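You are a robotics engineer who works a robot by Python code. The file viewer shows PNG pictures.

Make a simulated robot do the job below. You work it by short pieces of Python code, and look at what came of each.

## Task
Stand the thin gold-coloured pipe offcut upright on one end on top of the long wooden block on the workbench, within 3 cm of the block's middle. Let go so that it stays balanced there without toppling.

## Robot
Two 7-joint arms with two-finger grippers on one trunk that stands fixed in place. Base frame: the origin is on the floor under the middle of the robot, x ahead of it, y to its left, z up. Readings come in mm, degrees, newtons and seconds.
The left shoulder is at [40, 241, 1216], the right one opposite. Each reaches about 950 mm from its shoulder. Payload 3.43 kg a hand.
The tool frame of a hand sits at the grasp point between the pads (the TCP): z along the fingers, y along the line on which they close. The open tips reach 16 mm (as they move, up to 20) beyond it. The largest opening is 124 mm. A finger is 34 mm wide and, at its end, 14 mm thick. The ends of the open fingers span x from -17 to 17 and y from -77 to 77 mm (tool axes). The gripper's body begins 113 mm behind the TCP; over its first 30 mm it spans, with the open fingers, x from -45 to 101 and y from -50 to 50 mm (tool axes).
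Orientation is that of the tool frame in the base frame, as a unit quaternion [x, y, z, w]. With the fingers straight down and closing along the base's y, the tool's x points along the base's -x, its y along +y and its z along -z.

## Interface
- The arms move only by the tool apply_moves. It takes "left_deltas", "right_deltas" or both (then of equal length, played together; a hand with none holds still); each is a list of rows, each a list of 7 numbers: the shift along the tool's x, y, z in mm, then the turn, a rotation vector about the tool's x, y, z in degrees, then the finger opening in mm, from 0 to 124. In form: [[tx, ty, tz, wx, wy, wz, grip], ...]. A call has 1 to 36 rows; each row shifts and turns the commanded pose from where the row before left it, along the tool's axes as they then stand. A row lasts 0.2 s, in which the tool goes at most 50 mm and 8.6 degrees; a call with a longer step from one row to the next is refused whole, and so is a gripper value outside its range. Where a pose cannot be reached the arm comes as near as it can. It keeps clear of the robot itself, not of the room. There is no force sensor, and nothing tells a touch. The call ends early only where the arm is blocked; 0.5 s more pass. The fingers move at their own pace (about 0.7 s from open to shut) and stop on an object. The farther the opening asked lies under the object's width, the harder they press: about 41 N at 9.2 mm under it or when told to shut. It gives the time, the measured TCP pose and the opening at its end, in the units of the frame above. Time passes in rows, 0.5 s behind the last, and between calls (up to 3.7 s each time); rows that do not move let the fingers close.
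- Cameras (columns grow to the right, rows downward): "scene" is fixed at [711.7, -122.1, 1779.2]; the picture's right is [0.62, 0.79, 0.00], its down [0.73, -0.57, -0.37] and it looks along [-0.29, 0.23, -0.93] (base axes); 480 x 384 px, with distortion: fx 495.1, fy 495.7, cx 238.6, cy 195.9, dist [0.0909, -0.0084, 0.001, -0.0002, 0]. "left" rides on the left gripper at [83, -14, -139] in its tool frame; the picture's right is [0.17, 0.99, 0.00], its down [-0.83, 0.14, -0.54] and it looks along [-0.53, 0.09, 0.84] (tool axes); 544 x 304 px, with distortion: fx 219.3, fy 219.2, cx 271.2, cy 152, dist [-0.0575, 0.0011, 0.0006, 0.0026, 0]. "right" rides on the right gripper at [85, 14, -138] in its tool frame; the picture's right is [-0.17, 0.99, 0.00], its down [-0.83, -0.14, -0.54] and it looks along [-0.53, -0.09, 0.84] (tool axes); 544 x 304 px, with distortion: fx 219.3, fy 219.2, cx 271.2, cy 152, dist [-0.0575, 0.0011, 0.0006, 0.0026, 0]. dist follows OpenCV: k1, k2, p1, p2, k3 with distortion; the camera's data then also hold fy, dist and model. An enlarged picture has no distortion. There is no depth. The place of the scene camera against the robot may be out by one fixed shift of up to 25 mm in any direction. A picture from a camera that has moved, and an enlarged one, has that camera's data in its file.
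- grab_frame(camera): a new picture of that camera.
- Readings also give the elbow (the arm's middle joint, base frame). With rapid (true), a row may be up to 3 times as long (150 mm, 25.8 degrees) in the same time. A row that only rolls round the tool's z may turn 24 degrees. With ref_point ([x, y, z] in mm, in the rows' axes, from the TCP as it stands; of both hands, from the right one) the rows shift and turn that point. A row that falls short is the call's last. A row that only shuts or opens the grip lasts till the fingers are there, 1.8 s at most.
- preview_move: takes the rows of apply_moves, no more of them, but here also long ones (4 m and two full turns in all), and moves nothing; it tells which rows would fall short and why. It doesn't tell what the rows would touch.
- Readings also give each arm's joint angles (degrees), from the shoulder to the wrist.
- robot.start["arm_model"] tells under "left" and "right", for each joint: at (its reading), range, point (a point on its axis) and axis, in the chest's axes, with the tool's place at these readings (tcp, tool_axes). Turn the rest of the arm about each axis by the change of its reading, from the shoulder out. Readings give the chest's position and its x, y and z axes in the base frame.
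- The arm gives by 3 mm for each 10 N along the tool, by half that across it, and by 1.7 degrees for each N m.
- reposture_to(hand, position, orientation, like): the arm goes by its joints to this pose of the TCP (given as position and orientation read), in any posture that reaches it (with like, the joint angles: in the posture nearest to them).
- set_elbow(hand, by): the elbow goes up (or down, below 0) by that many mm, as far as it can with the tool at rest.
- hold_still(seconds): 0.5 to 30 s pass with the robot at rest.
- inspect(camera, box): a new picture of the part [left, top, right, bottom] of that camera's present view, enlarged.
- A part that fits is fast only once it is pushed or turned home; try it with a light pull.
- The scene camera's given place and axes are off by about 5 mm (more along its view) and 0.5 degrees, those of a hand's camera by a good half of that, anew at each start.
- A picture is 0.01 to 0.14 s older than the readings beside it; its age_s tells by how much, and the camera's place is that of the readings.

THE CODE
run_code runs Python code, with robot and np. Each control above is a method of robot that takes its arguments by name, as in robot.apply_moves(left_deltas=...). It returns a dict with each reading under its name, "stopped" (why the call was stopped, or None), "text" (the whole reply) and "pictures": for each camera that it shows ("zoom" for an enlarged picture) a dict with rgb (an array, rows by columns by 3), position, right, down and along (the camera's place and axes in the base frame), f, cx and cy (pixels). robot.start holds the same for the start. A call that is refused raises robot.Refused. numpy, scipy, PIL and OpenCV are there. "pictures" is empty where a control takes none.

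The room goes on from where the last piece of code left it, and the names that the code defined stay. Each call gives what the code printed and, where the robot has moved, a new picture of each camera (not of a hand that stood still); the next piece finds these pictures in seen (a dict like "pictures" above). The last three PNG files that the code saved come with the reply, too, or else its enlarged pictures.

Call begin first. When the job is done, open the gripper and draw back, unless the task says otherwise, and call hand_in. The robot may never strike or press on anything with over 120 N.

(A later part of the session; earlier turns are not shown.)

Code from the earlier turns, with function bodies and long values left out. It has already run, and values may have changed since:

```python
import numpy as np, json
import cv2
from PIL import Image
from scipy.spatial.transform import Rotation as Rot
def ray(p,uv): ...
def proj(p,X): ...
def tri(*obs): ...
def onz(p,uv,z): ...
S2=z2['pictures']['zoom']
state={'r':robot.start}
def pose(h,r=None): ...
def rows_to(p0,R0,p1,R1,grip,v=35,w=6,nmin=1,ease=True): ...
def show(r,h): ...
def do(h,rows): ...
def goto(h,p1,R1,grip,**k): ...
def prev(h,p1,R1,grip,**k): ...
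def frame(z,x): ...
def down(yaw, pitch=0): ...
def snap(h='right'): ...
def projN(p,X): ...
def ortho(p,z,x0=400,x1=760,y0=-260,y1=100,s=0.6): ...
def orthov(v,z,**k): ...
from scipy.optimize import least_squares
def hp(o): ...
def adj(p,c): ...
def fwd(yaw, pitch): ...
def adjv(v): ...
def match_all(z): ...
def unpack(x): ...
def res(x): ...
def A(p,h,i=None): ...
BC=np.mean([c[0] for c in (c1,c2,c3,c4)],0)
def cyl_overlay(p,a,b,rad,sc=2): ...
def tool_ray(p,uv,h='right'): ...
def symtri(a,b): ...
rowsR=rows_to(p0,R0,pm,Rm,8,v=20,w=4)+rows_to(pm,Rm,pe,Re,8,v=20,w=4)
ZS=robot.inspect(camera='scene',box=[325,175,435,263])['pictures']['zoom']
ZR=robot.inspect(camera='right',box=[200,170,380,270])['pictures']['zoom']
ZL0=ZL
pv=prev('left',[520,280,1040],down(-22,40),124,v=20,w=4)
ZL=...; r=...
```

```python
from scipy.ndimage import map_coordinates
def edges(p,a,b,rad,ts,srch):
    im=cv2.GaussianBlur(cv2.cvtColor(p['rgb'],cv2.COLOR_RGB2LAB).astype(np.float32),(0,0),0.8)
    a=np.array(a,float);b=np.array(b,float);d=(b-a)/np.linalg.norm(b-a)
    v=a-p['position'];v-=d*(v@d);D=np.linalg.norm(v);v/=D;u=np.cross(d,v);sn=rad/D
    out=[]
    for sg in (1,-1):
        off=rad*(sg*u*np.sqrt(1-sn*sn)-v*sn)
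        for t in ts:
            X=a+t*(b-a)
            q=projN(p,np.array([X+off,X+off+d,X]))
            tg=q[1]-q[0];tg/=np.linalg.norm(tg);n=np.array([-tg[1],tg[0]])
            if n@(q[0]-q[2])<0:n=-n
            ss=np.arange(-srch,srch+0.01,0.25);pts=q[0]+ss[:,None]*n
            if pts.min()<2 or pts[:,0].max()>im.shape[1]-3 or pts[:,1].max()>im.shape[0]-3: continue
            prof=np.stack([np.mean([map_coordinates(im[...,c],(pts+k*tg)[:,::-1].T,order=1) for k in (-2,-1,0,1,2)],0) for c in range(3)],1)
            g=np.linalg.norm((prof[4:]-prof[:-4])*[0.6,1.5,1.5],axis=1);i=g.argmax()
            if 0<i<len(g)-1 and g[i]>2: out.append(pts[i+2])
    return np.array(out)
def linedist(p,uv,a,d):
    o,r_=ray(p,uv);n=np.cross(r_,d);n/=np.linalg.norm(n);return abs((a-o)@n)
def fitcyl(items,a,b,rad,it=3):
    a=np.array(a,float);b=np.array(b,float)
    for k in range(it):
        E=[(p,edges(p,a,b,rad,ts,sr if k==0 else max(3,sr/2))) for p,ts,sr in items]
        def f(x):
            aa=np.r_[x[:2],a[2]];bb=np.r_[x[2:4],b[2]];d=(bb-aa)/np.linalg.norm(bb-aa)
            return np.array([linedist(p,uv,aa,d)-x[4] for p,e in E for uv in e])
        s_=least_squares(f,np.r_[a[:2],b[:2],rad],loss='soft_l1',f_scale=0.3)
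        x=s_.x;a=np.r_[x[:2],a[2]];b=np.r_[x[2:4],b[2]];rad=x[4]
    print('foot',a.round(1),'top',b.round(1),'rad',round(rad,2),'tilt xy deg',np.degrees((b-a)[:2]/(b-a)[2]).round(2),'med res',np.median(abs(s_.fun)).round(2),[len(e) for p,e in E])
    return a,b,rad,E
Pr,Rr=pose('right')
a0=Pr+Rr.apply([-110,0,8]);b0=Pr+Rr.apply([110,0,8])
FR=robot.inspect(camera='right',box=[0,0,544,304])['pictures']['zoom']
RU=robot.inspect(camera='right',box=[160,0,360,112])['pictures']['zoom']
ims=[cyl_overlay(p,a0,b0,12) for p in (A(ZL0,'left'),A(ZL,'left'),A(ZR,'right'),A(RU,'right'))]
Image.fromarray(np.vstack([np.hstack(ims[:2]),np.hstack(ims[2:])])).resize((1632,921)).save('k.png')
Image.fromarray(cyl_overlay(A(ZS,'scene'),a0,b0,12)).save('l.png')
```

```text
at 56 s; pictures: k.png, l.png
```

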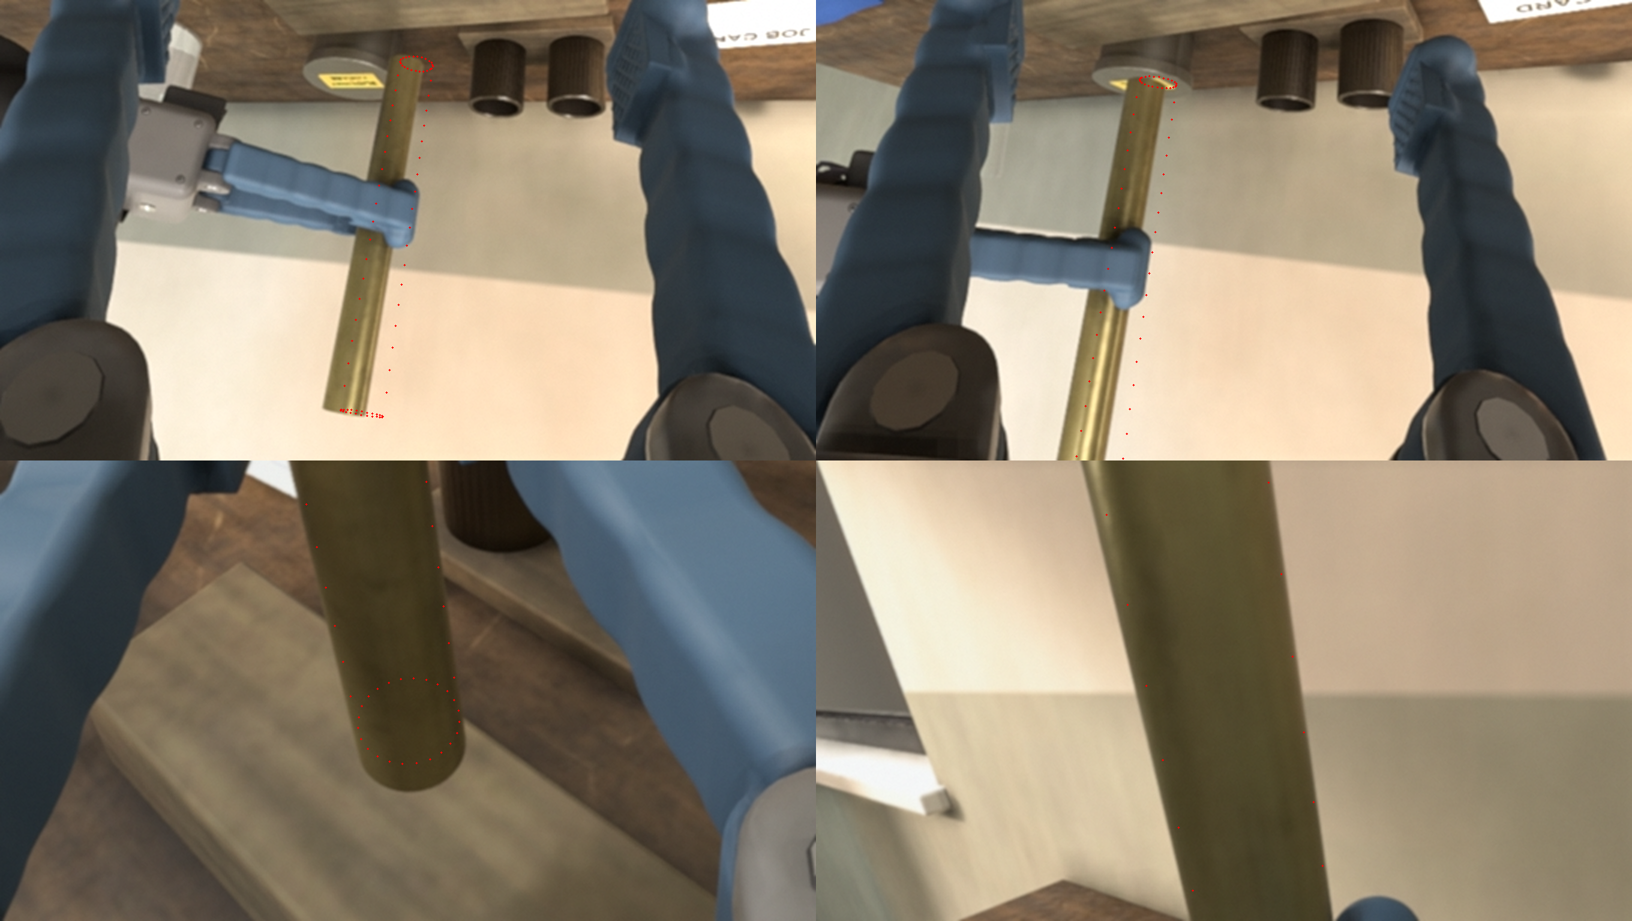

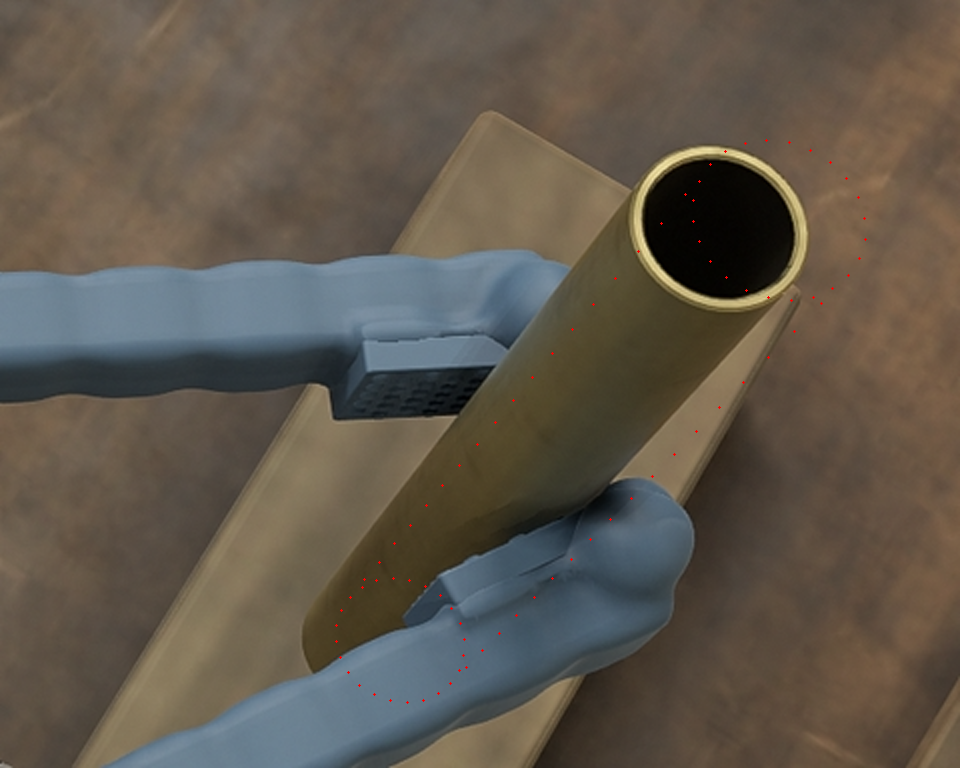

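```python
a0=Pr+Rr.apply([-110,0,0.5]);b0=Pr+Rr.apply([110,0,-0.5])
tsL=np.r_[np.linspace(0.04,0.36,14),np.linspace(0.63,0.97,14)]
itL0=(A(ZL0,'left'),tsL,5);itL=(A(ZL,'left'),tsL,5)
itR=[(A(ZR,'right'),np.linspace(0.02,0.3,14),8),(A(RU,'right'),np.linspace(0.62,0.88,14),8)]
itS=(A(ZS,'scene'),np.r_[np.linspace(0.02,0.25,8),np.linspace(0.65,0.98,14)],8)
a,b,rad,E=fitcyl([itL0,itL,itS]+itR,a0,b0,12)
for its in ([itL0]+itR,[itL]+itR,[itS]+itR,itR): fitcyl(its,a,b,rad)
print(Rr.inv().apply(a-Pr),Rr.inv().apply(b-Pr))
ims=[cyl_overlay(p,a,b,rad) for p in (A(ZL0,'left'),A(ZL,'left'),A(ZR,'right'),A(RU,'right'))]
Image.fromarray(np.vstack([np.hstack(ims[:2]),np.hstack(ims[2:])])).resize((1632,921)).save('m.png')
Image.fromarray(cyl_overlay(A(ZS,'scene'),a,b,rad)).save('n.png')
```

```text
foot [668.3 187.1 998.6] top [ 666.4  184.2 1218.6] rad 12.24 tilt xy deg [-0.51 -0.74] med res 0.2 [56, 53, 36, 27, 27]
foot [668.2 186.7 998.6] top [ 666.3  184.1 1218.6] rad 12.19 tilt xy deg [-0.49 -0.68] med res 0.08 [56, 27, 27]
foot [668.4 187.3 998.6] top [ 666.4  184.5 1218.6] rad 12.23 tilt xy deg [-0.51 -0.74] med res 0.06 [53, 26, 27]
foot [668.3 187.1 998.6] top [ 666.3  184.2 1218.6] rad 12.29 tilt xy deg [-0.51 -0.75] med res 0.06 [36, 27, 27]
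code34:13: RuntimeWarning: invalid value encountered in divide
  tg=q[1]-q[0];tg/=np.linalg.norm(tg);n=np.array([-tg[1],tg[0]])
numpy/_core/fromnumeric.py:3860: RuntimeWarning: Mean of empty slice.
  return _methods._mean(a, axis=axis, dtype=dtype,
numpy/_core/_methods.py:144: RuntimeWarning: invalid value encountered in scalar divide
  ret = ret.dtype.type(ret / rcount)
foot [634.4  46.  998.6] top [ 617.3   56.7 1218.6] rad 0.13 tilt xy deg [-4.47  2.77] med res nan [0, 0]
[-110.00108349    0.30414111    0.60910881] [110.0048332    0.24737882  -2.00859337]
at 56 s; pictures: m.png, n.png
```

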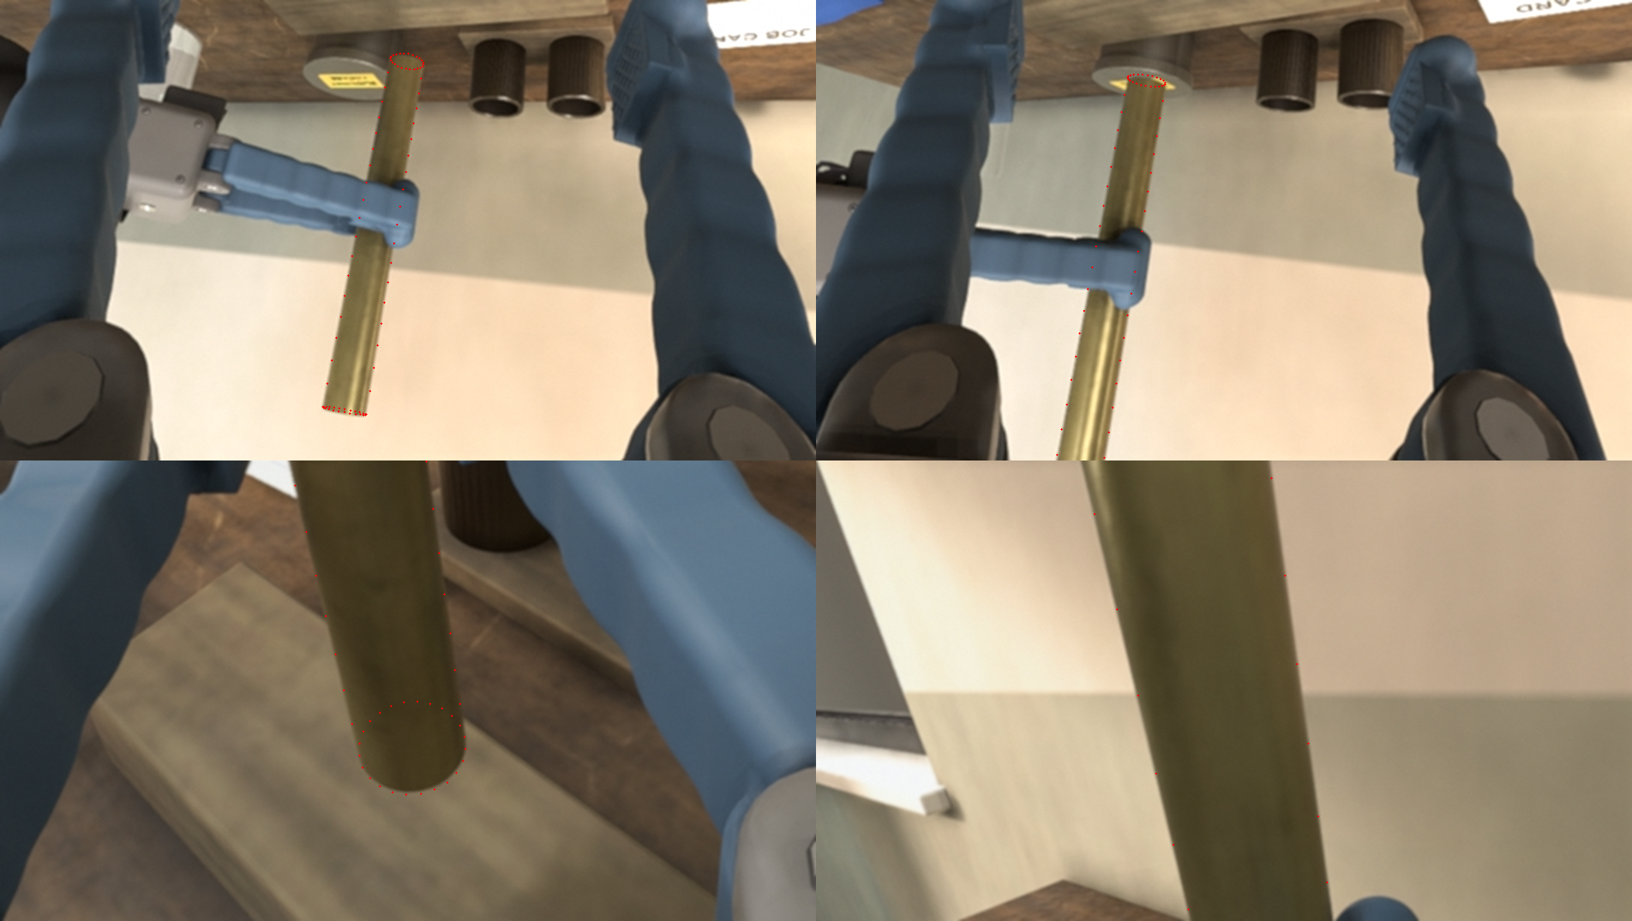

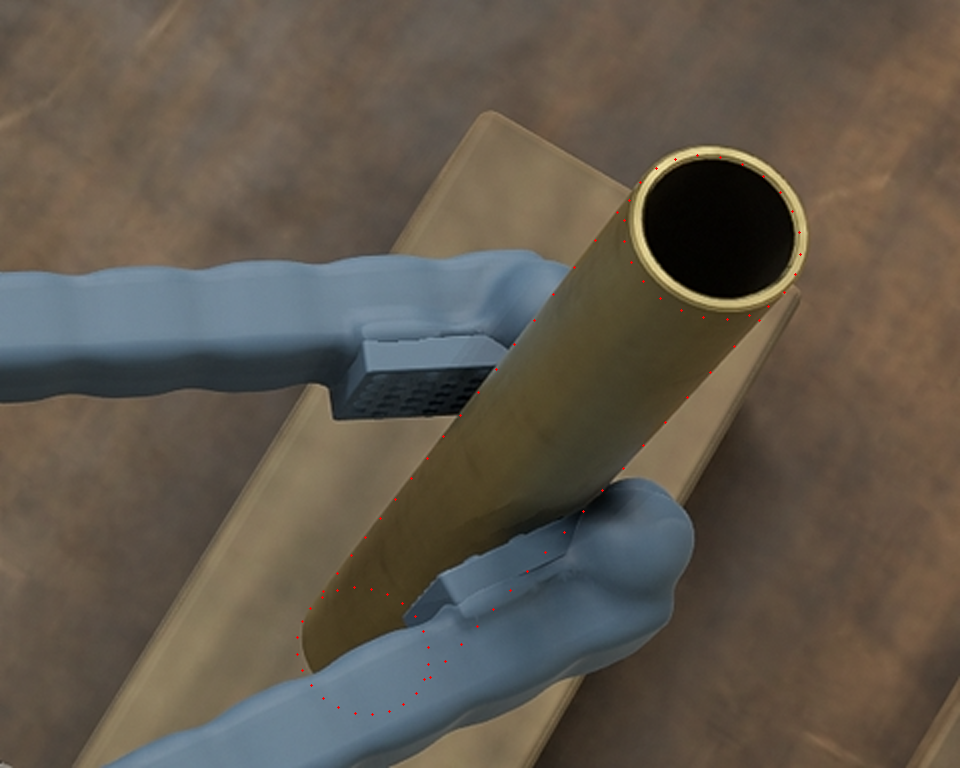

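```python
d=(b-a)/np.linalg.norm(b-a)
foot_t=Rr.inv().apply(a+d*1.0-Pr);top_t=Rr.inv().apply(b+d*1.5-Pr)
Rt=Rot.from_rotvec(np.cross(d,[0,0,1]))*Rr
Pt=np.r_[BC[:2],951.5]-Rt.apply(foot_t);print(Pt)
r=goto('right',Pt,Rt,8,v=7)
def measure(tag):
    global ZL,ZLf,ZR,RU,ZS
    Pr,Rr=pose('right')
    a0=Pr+Rr.apply(foot_t);b0=Pr+Rr.apply(top_t)
    ZL=robot.inspect(camera='left',box=[90,100,410,279])['pictures']['zoom']
    ZLf=robot.inspect(camera='left',box=[195,95,286,146])['pictures']['zoom']
    ZR=robot.inspect(camera='right',box=[200,170,380,270])['pictures']['zoom']
    RU=robot.inspect(camera='right',box=[160,0,360,112])['pictures']['zoom']
    ZS=robot.inspect(camera='scene',box=[315,190,425,278])['pictures']['zoom']
    its=[(A(ZL,'left'),tsL,4),(A(ZR,'right'),np.linspace(0.02,0.3,14),6),(A(RU,'right'),np.linspace(0.62,0.88,14),6),(A(ZS,'scene'),np.r_[np.linspace(0.02,0.25,8),np.linspace(0.65,0.98,14)],8)]
    out=fitcyl(its,a0,b0,12.25)
    up=lambda p:cv2.resize(p['rgb'],None,fx=2,fy=2,interpolation=cv2.INTER_CUBIC)
    Image.fromarray(np.vstack([up(ZLf)[::-1,::-1],up(ZR)])).save(tag+'.png')
    return out
a,b,rad,E=measure('o')
```

```text
[ 671.74574178  193.97560039 1060.50061996]
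right t 58.3 pos [ 671.1  193.5 1061.9] x [0.007 0.011 1.   ] y [ 0.905 -0.426 -0.001] z [ 0.425  0.905 -0.013] w 18.0 stopped None
  joints [73.9, 14.9, -89.7, 76.5, -123.9, -8.1, 23.6] elbow [389.8, -306.1, 1115.8]
foot [670.6 193.9 952.9] top [ 671.2  193.6 1173.4] rad 12.2 tilt xy deg [ 0.17 -0.09] med res 0.15 [56, 28, 28, 37]
at 58 s; pictures: scene, right, o.png
```

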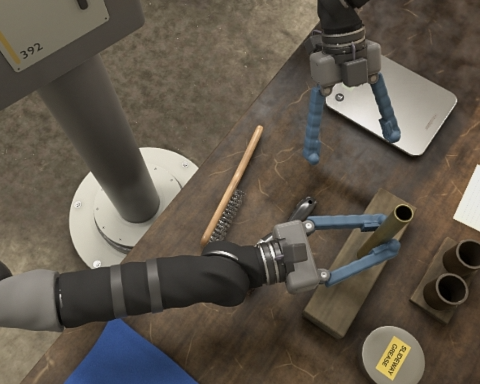

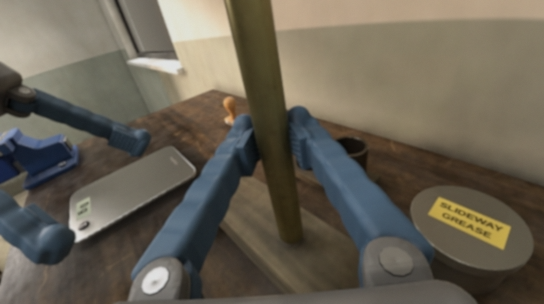

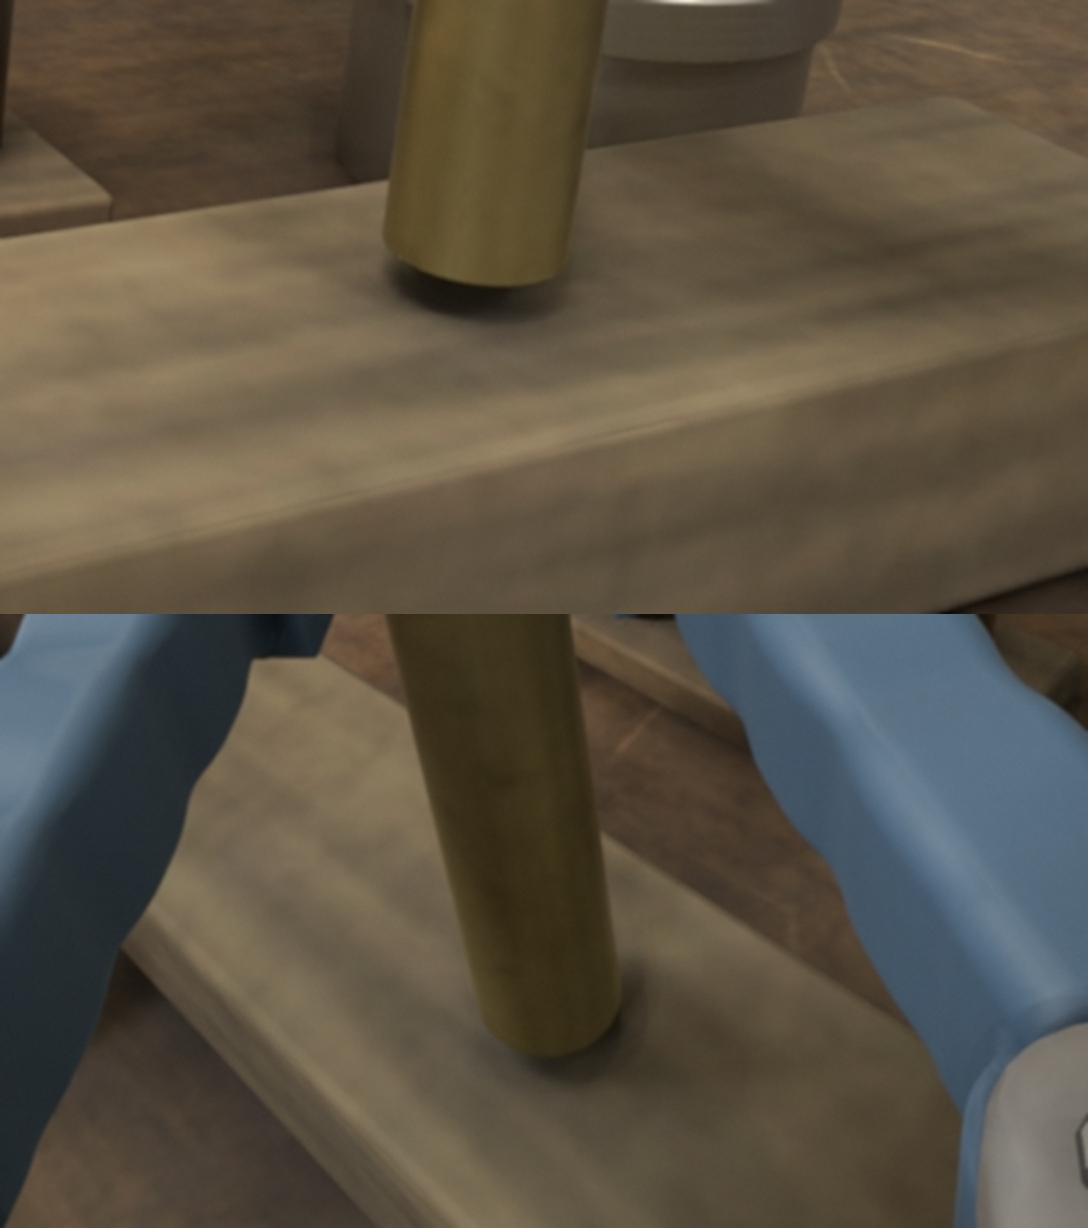

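```python
def footrow(p):
    # row of the pipe's front rim in the enlarged left picture (the picture is upside down)
    im=cv2.cvtColor(p['rgb'],cv2.COLOR_RGB2LAB).astype(float)
    prof=im[110:200,286:302].mean(1)
    g=np.linalg.norm((prof[2:]-prof[:-2])*[1,2,2],axis=1);i=g.argmax()
    w=g[i-2:i+3];return round(111+i+float((w*np.arange(-2,3)).sum()/w.sum()),2)
log=[]
def rec():
    p=robot.inspect(camera='left',box=[195,95,286,146])['pictures']['zoom']
    P,R=pose('right');log.append((P,R,p));print('   z',P[2],'footrow',footrow(p))
def step(dz,grip=8):
    P,R=pose('right');v=R.inv().apply([0,0,-dz/2])
    r=robot.apply_moves(right_deltas=[[*map(float,v),0,0,0,grip]]*2+[[0,0,0,0,0,0,grip]]*2);state['r']=r
    P,R=pose('right');print(P,R.as_matrix()[:,0].round(4),r['right_width'],r['stopped']);rec()
def strip(name,n=6):
    Image.fromarray(np.hstack([cv2.resize(l[2]['rgb'][110:230,225:375],None,fx=3,fy=3,interpolation=cv2.INTER_CUBIC)[::-1,::-1] for l in log[-n:]])).save(name)
rec();step(2);step(2);strip('p.png')
```

```text
z 1061.9 footrow 163.29
[ 670.9  194.7 1059.1] [0.0073 0.0096 0.9999] 18.0 None
   z 1059.1 footrow 154.13
[ 670.8  194.3 1058.7] [0.0077 0.0116 0.9999] 18.0 None
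   z 1058.7 footrow 149.13
at 60 s; pictures: scene, right, p.png
```

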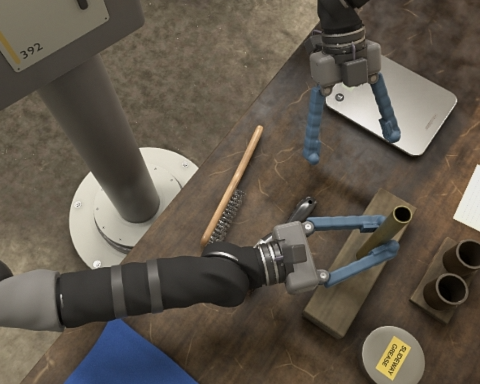

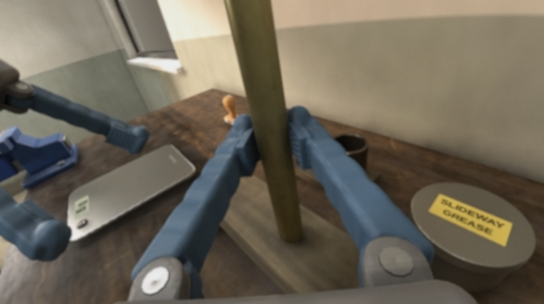

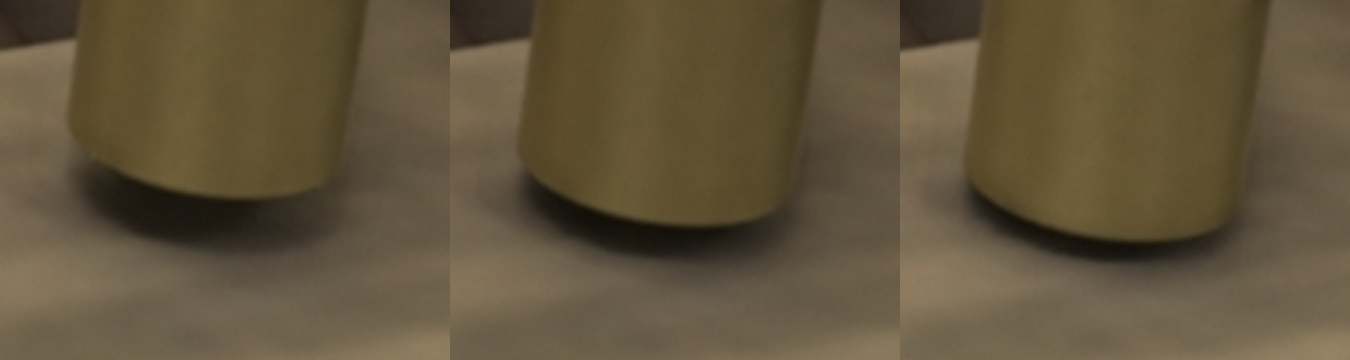

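```python
step(1.2);step(1.0);strip('q.png',3)
```

```text
[ 671.6  193.  1056.3] [0.0096 0.0112 0.9999] 18.0 None
   z 1056.3 footrow 142.8
[ 669.9  195.4 1055.6] [0.0065 0.0109 0.9999] 18.0 None
   z 1055.6 footrow 137.96
at 62 s; pictures: scene, q.png
```

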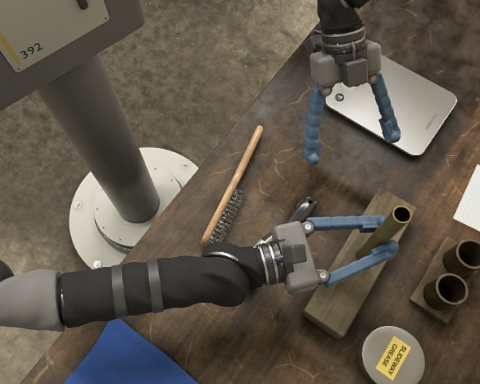

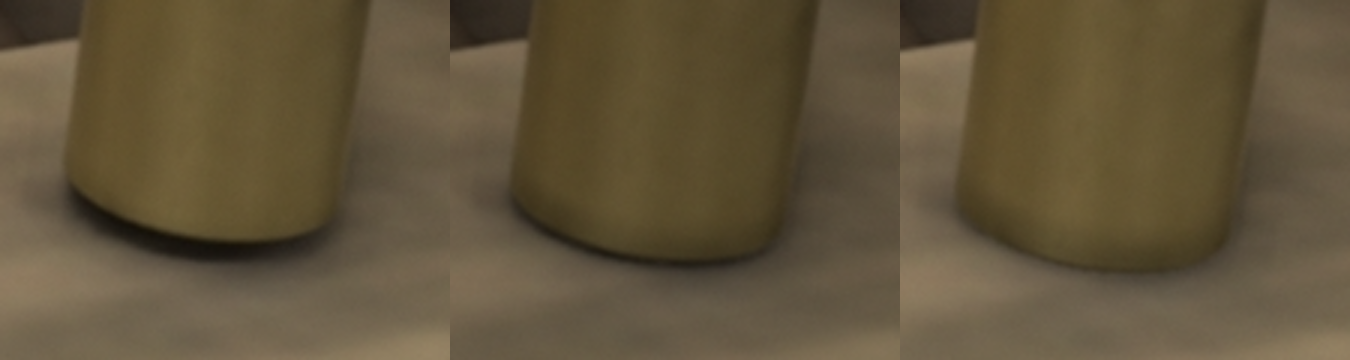

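```python
step(0.7);strip('r.png',3)
a,b,rad,E=measure('s')
```

```text
[ 671.3  194.3 1055.9] [0.0085 0.0104 0.9999] 18.0 None
   z 1055.9 footrow 138.87
foot [671.5 193.4 946.9] top [ 671.8  193.2 1167.4] rad 12.24 tilt xy deg [ 0.06 -0.03] med res 0.09 [56, 27, 28, 36]
at 63 s; pictures: scene, r.png, s.png
```

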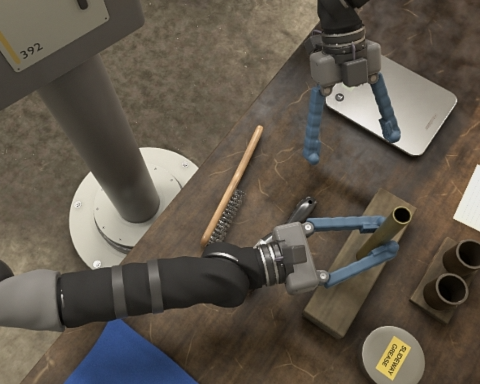

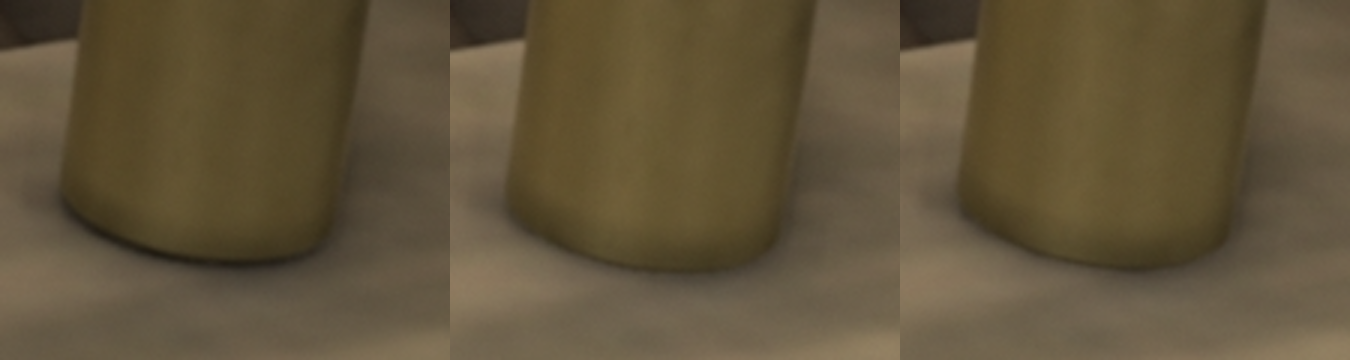

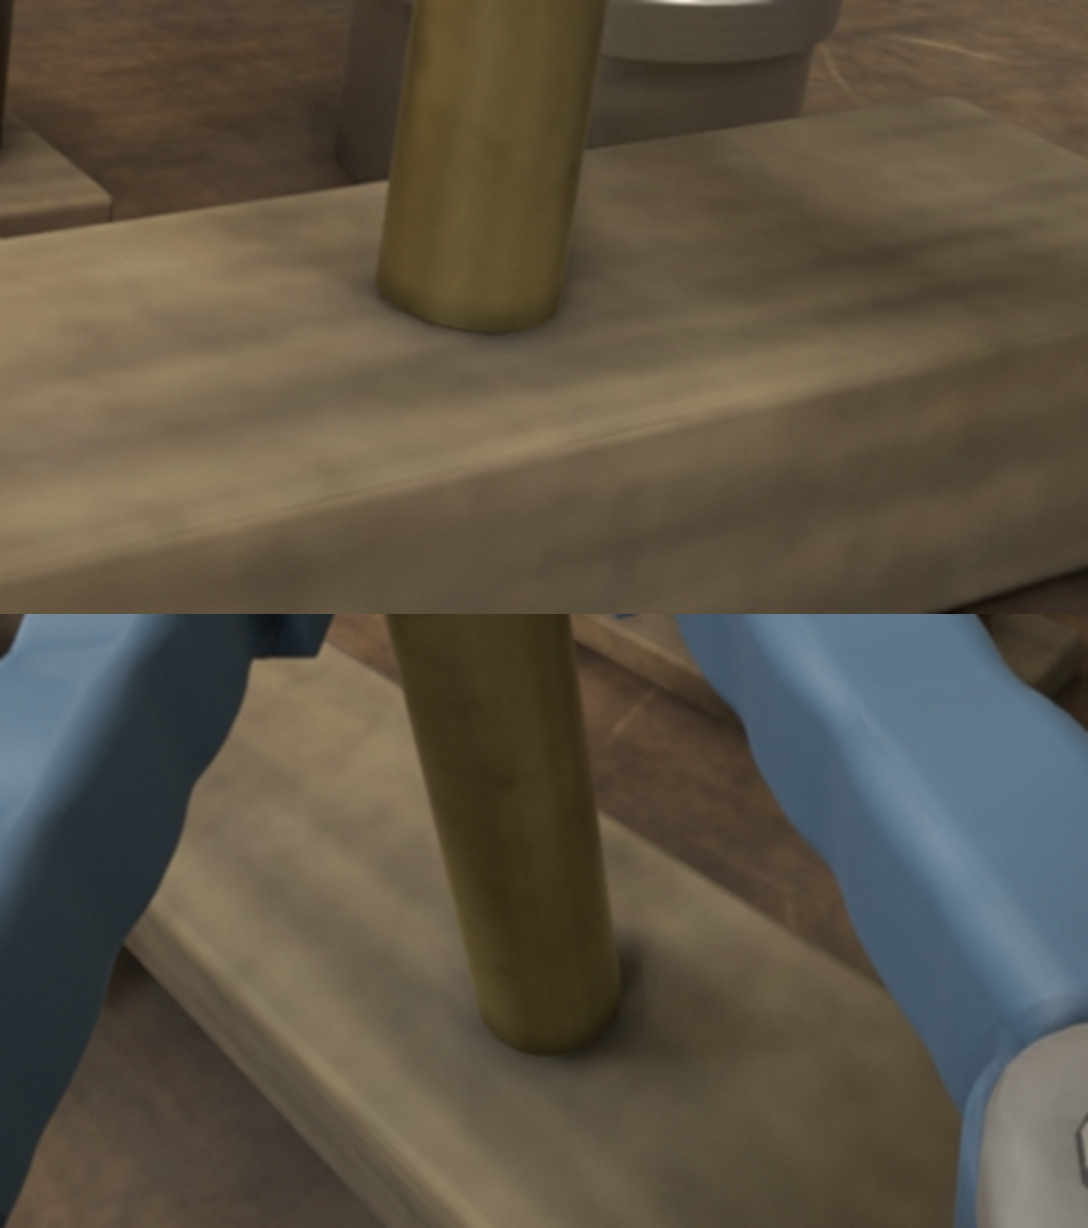

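```python
gs=[12,12,15.5,15.5,19,19,22.5,22.5,26,26,29.5,33,37,42,48,55,63,72,80,80,80]
r=do('right',[[0,0,0,0,0,0,g] for g in gs])
a,b,rad,E=measure('t')
```

```text
right t 68.3 pos [ 672.5  193.4 1054.6] x [0.007 0.011 1.   ] y [ 0.907 -0.422 -0.001] z [ 0.422  0.907 -0.013] w 80.4 stopped None
  joints [73.6, 14.7, -90.4, 75.6, -123.7, -9.3, 23.9] elbow [388.5, -305.3, 1112.0]
foot [671.8 193.2 945.6] top [ 671.2  193.3 1166.1] rad 12.25 tilt xy deg [-0.15  0.04] med res 0.07 [56, 28, 28, 43]
at 68 s; pictures: scene, right, t.png
```

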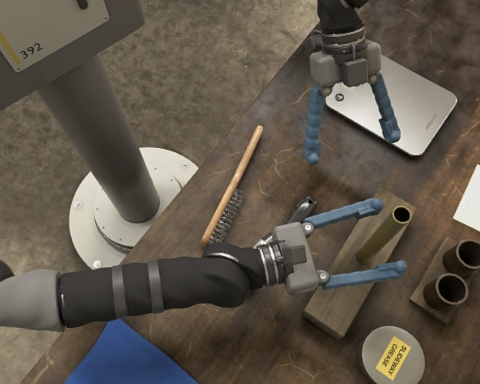

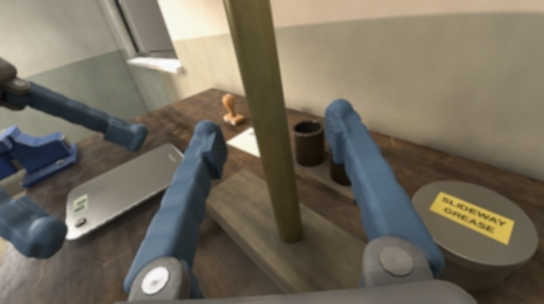

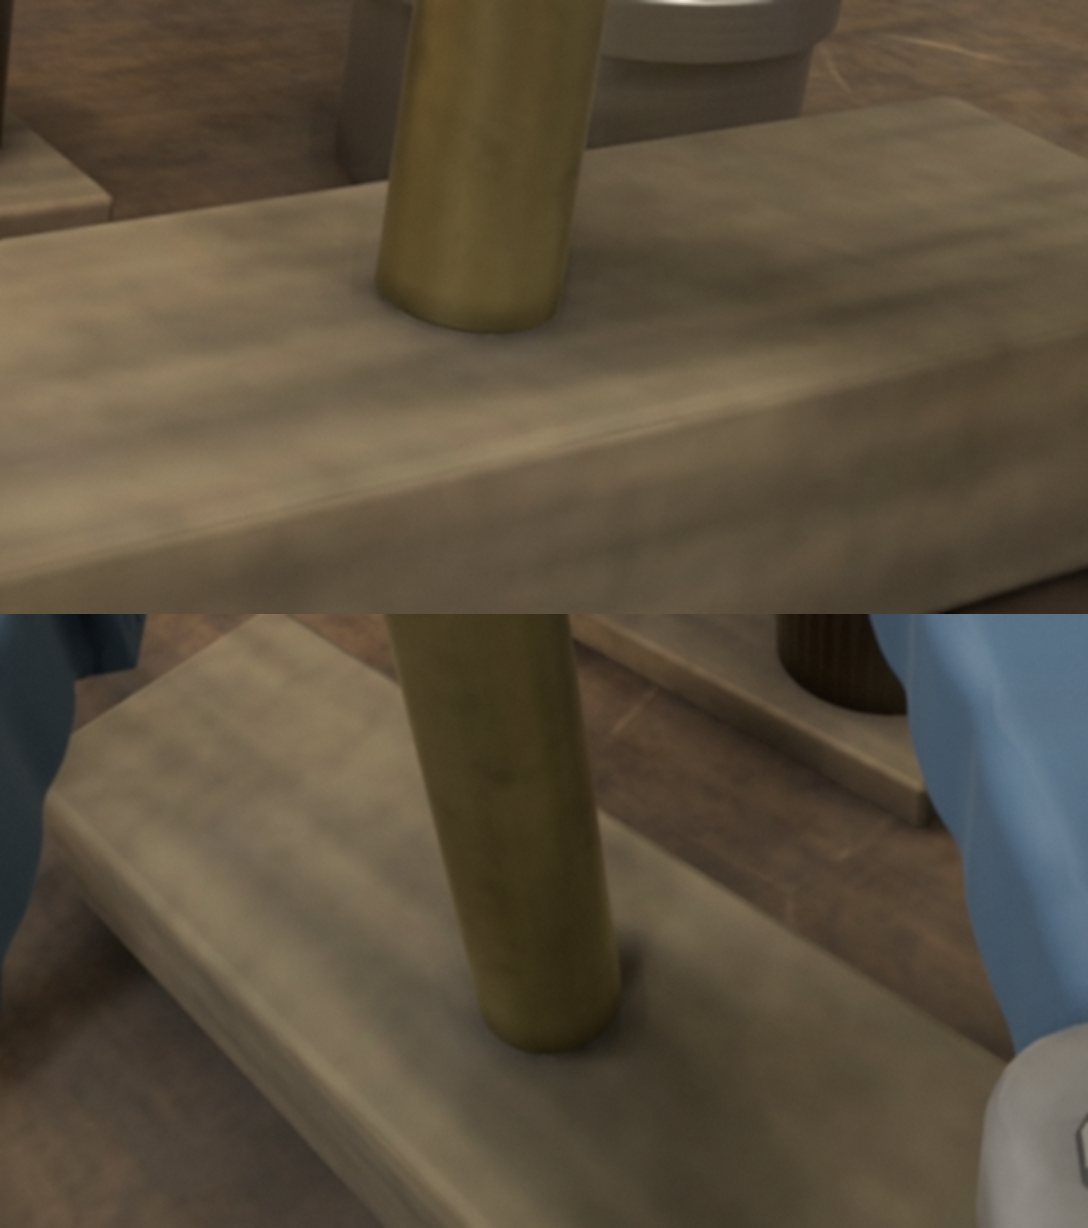

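```python
rows=[[0,0,0,0,0,0,100],[0,0,0,0,0,0,124],[0,0,0,0,0,0,124]]+[[dx,0,-dz,0,0,0,124] for dx,dz in ((0,4),(0,8),(1,12),(3,16),(5,20),(8,20),(8,20),(8,20),(8,20),(6,14),(3,6))]
pv=robot.preview_move(right_deltas=rows);print(pv['text'])
if 'every row' in pv['text']: r=do('right',rows)
prev('left',[450,270,1130],down(-15,25),124,v=20,w=4)
```

```text
every row is in reach
right t 72.2 pos [ 604.5   47.9 1107.4] x [0.006 0.009 1.   ] y [ 0.907 -0.42  -0.002] z [ 0.42   0.907 -0.011] w 123.6 stopped None
  joints [74.8, 40.9, -87.1, 104.7, -120.4, -3.9, 19.6] elbow [324.9, -456.2, 1137.4]
every row is in reach
at 72 s; pictures: scene, right
```

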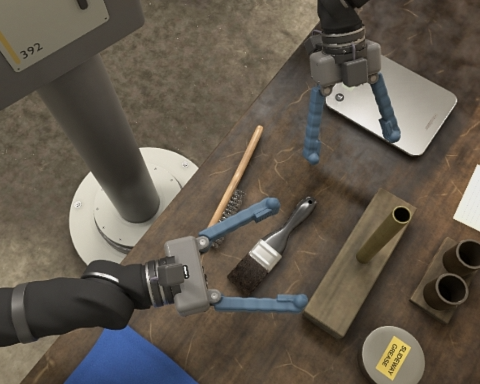

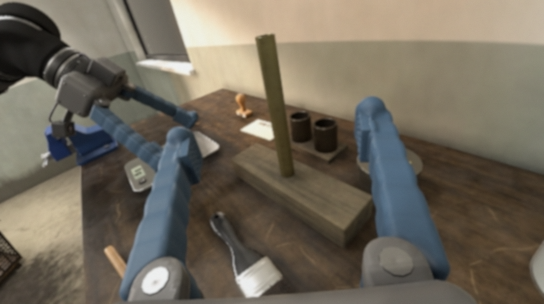

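```python
r=goto('left',[450,270,1130],down(-15,25),124,v=20,w=4)
r=robot.hold_still(seconds=5);state['r']=r
SF=robot.inspect(camera='scene',box=[260,175,480,351])['pictures']['zoom']
RF=robot.inspect(camera='right',box=[90,20,470,232])['pictures']['zoom']
sf=A(SF,'scene')
a2,b2,rad2,E=fitcyl([(sf,np.linspace(0.05,0.95,25),4),(A(RF,'right'),np.linspace(0.05,0.95,25),4)],a,b,12.25)
print('offset from block middle mm',np.linalg.norm(a2[:2]-BC[:2]).round(1))
now=robot.grab_frame(camera='scene')['pictures']['scene']['rgb']
Image.fromarray(np.vstack([np.hstack([robot.start['pictures']['scene']['rgb'],now]),np.hstack([S2['rgb'],SF['rgb']])])).save('u.png')
Image.fromarray(RF['rgb']).save('v.png')
```

```text
left t 74.5 pos [ 449.1  268.9 1130. ] x [-0.873  0.236 -0.427] y [0.259 0.966 0.003] z [ 0.413 -0.108 -0.904] w 124.1 stopped None
  joints [103.2, 69.6, -78.0, 132.4, -123.3, 107.1, -165.4] elbow [190.2, 573.3, 1258.9]
foot [671.4 194.5 945.6] top [ 670.9  194.3 1166.1] rad 12.08 tilt xy deg [-0.12 -0.06] med res 0.16 [50, 49]
offset from block middle mm 1.3
at 80 s; pictures: scene, left, u.png, v.png
```

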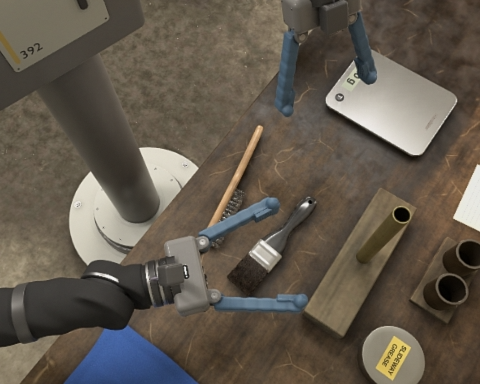

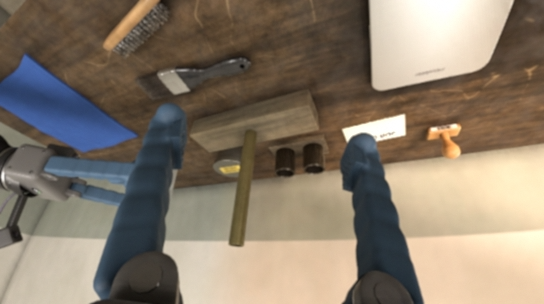

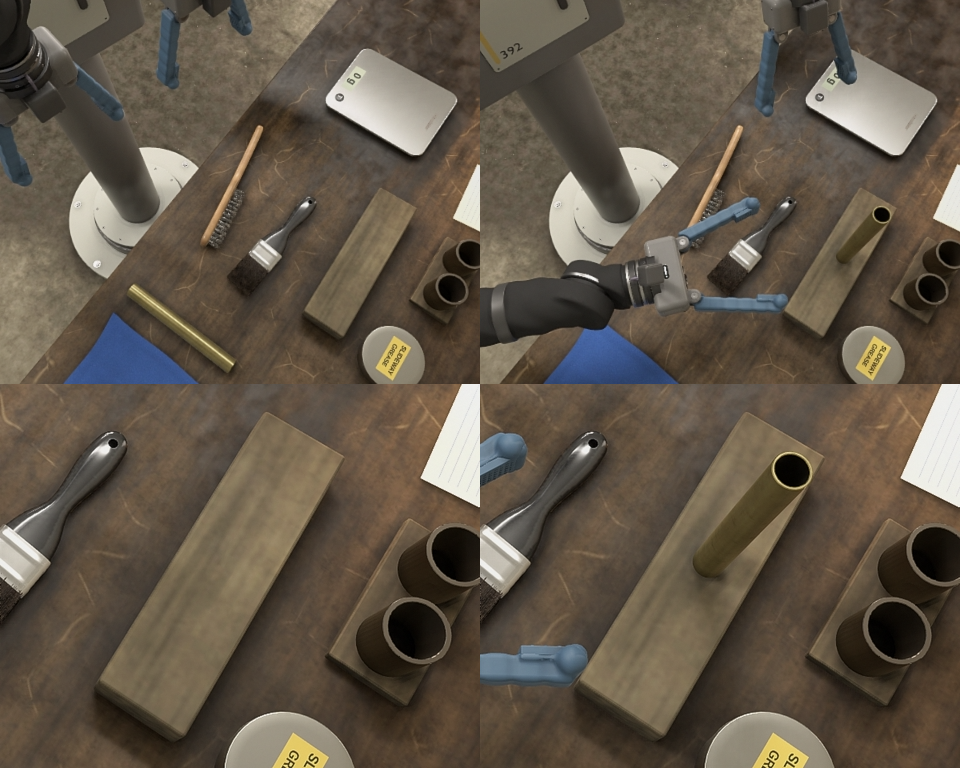

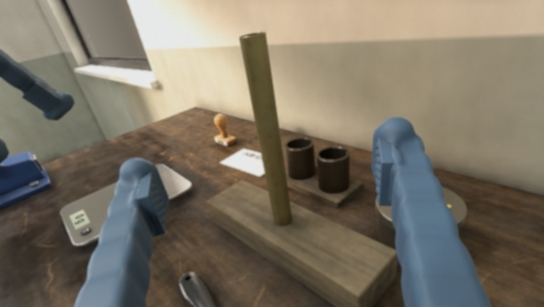

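Request:
hand_in()

```text
Handed in.
```

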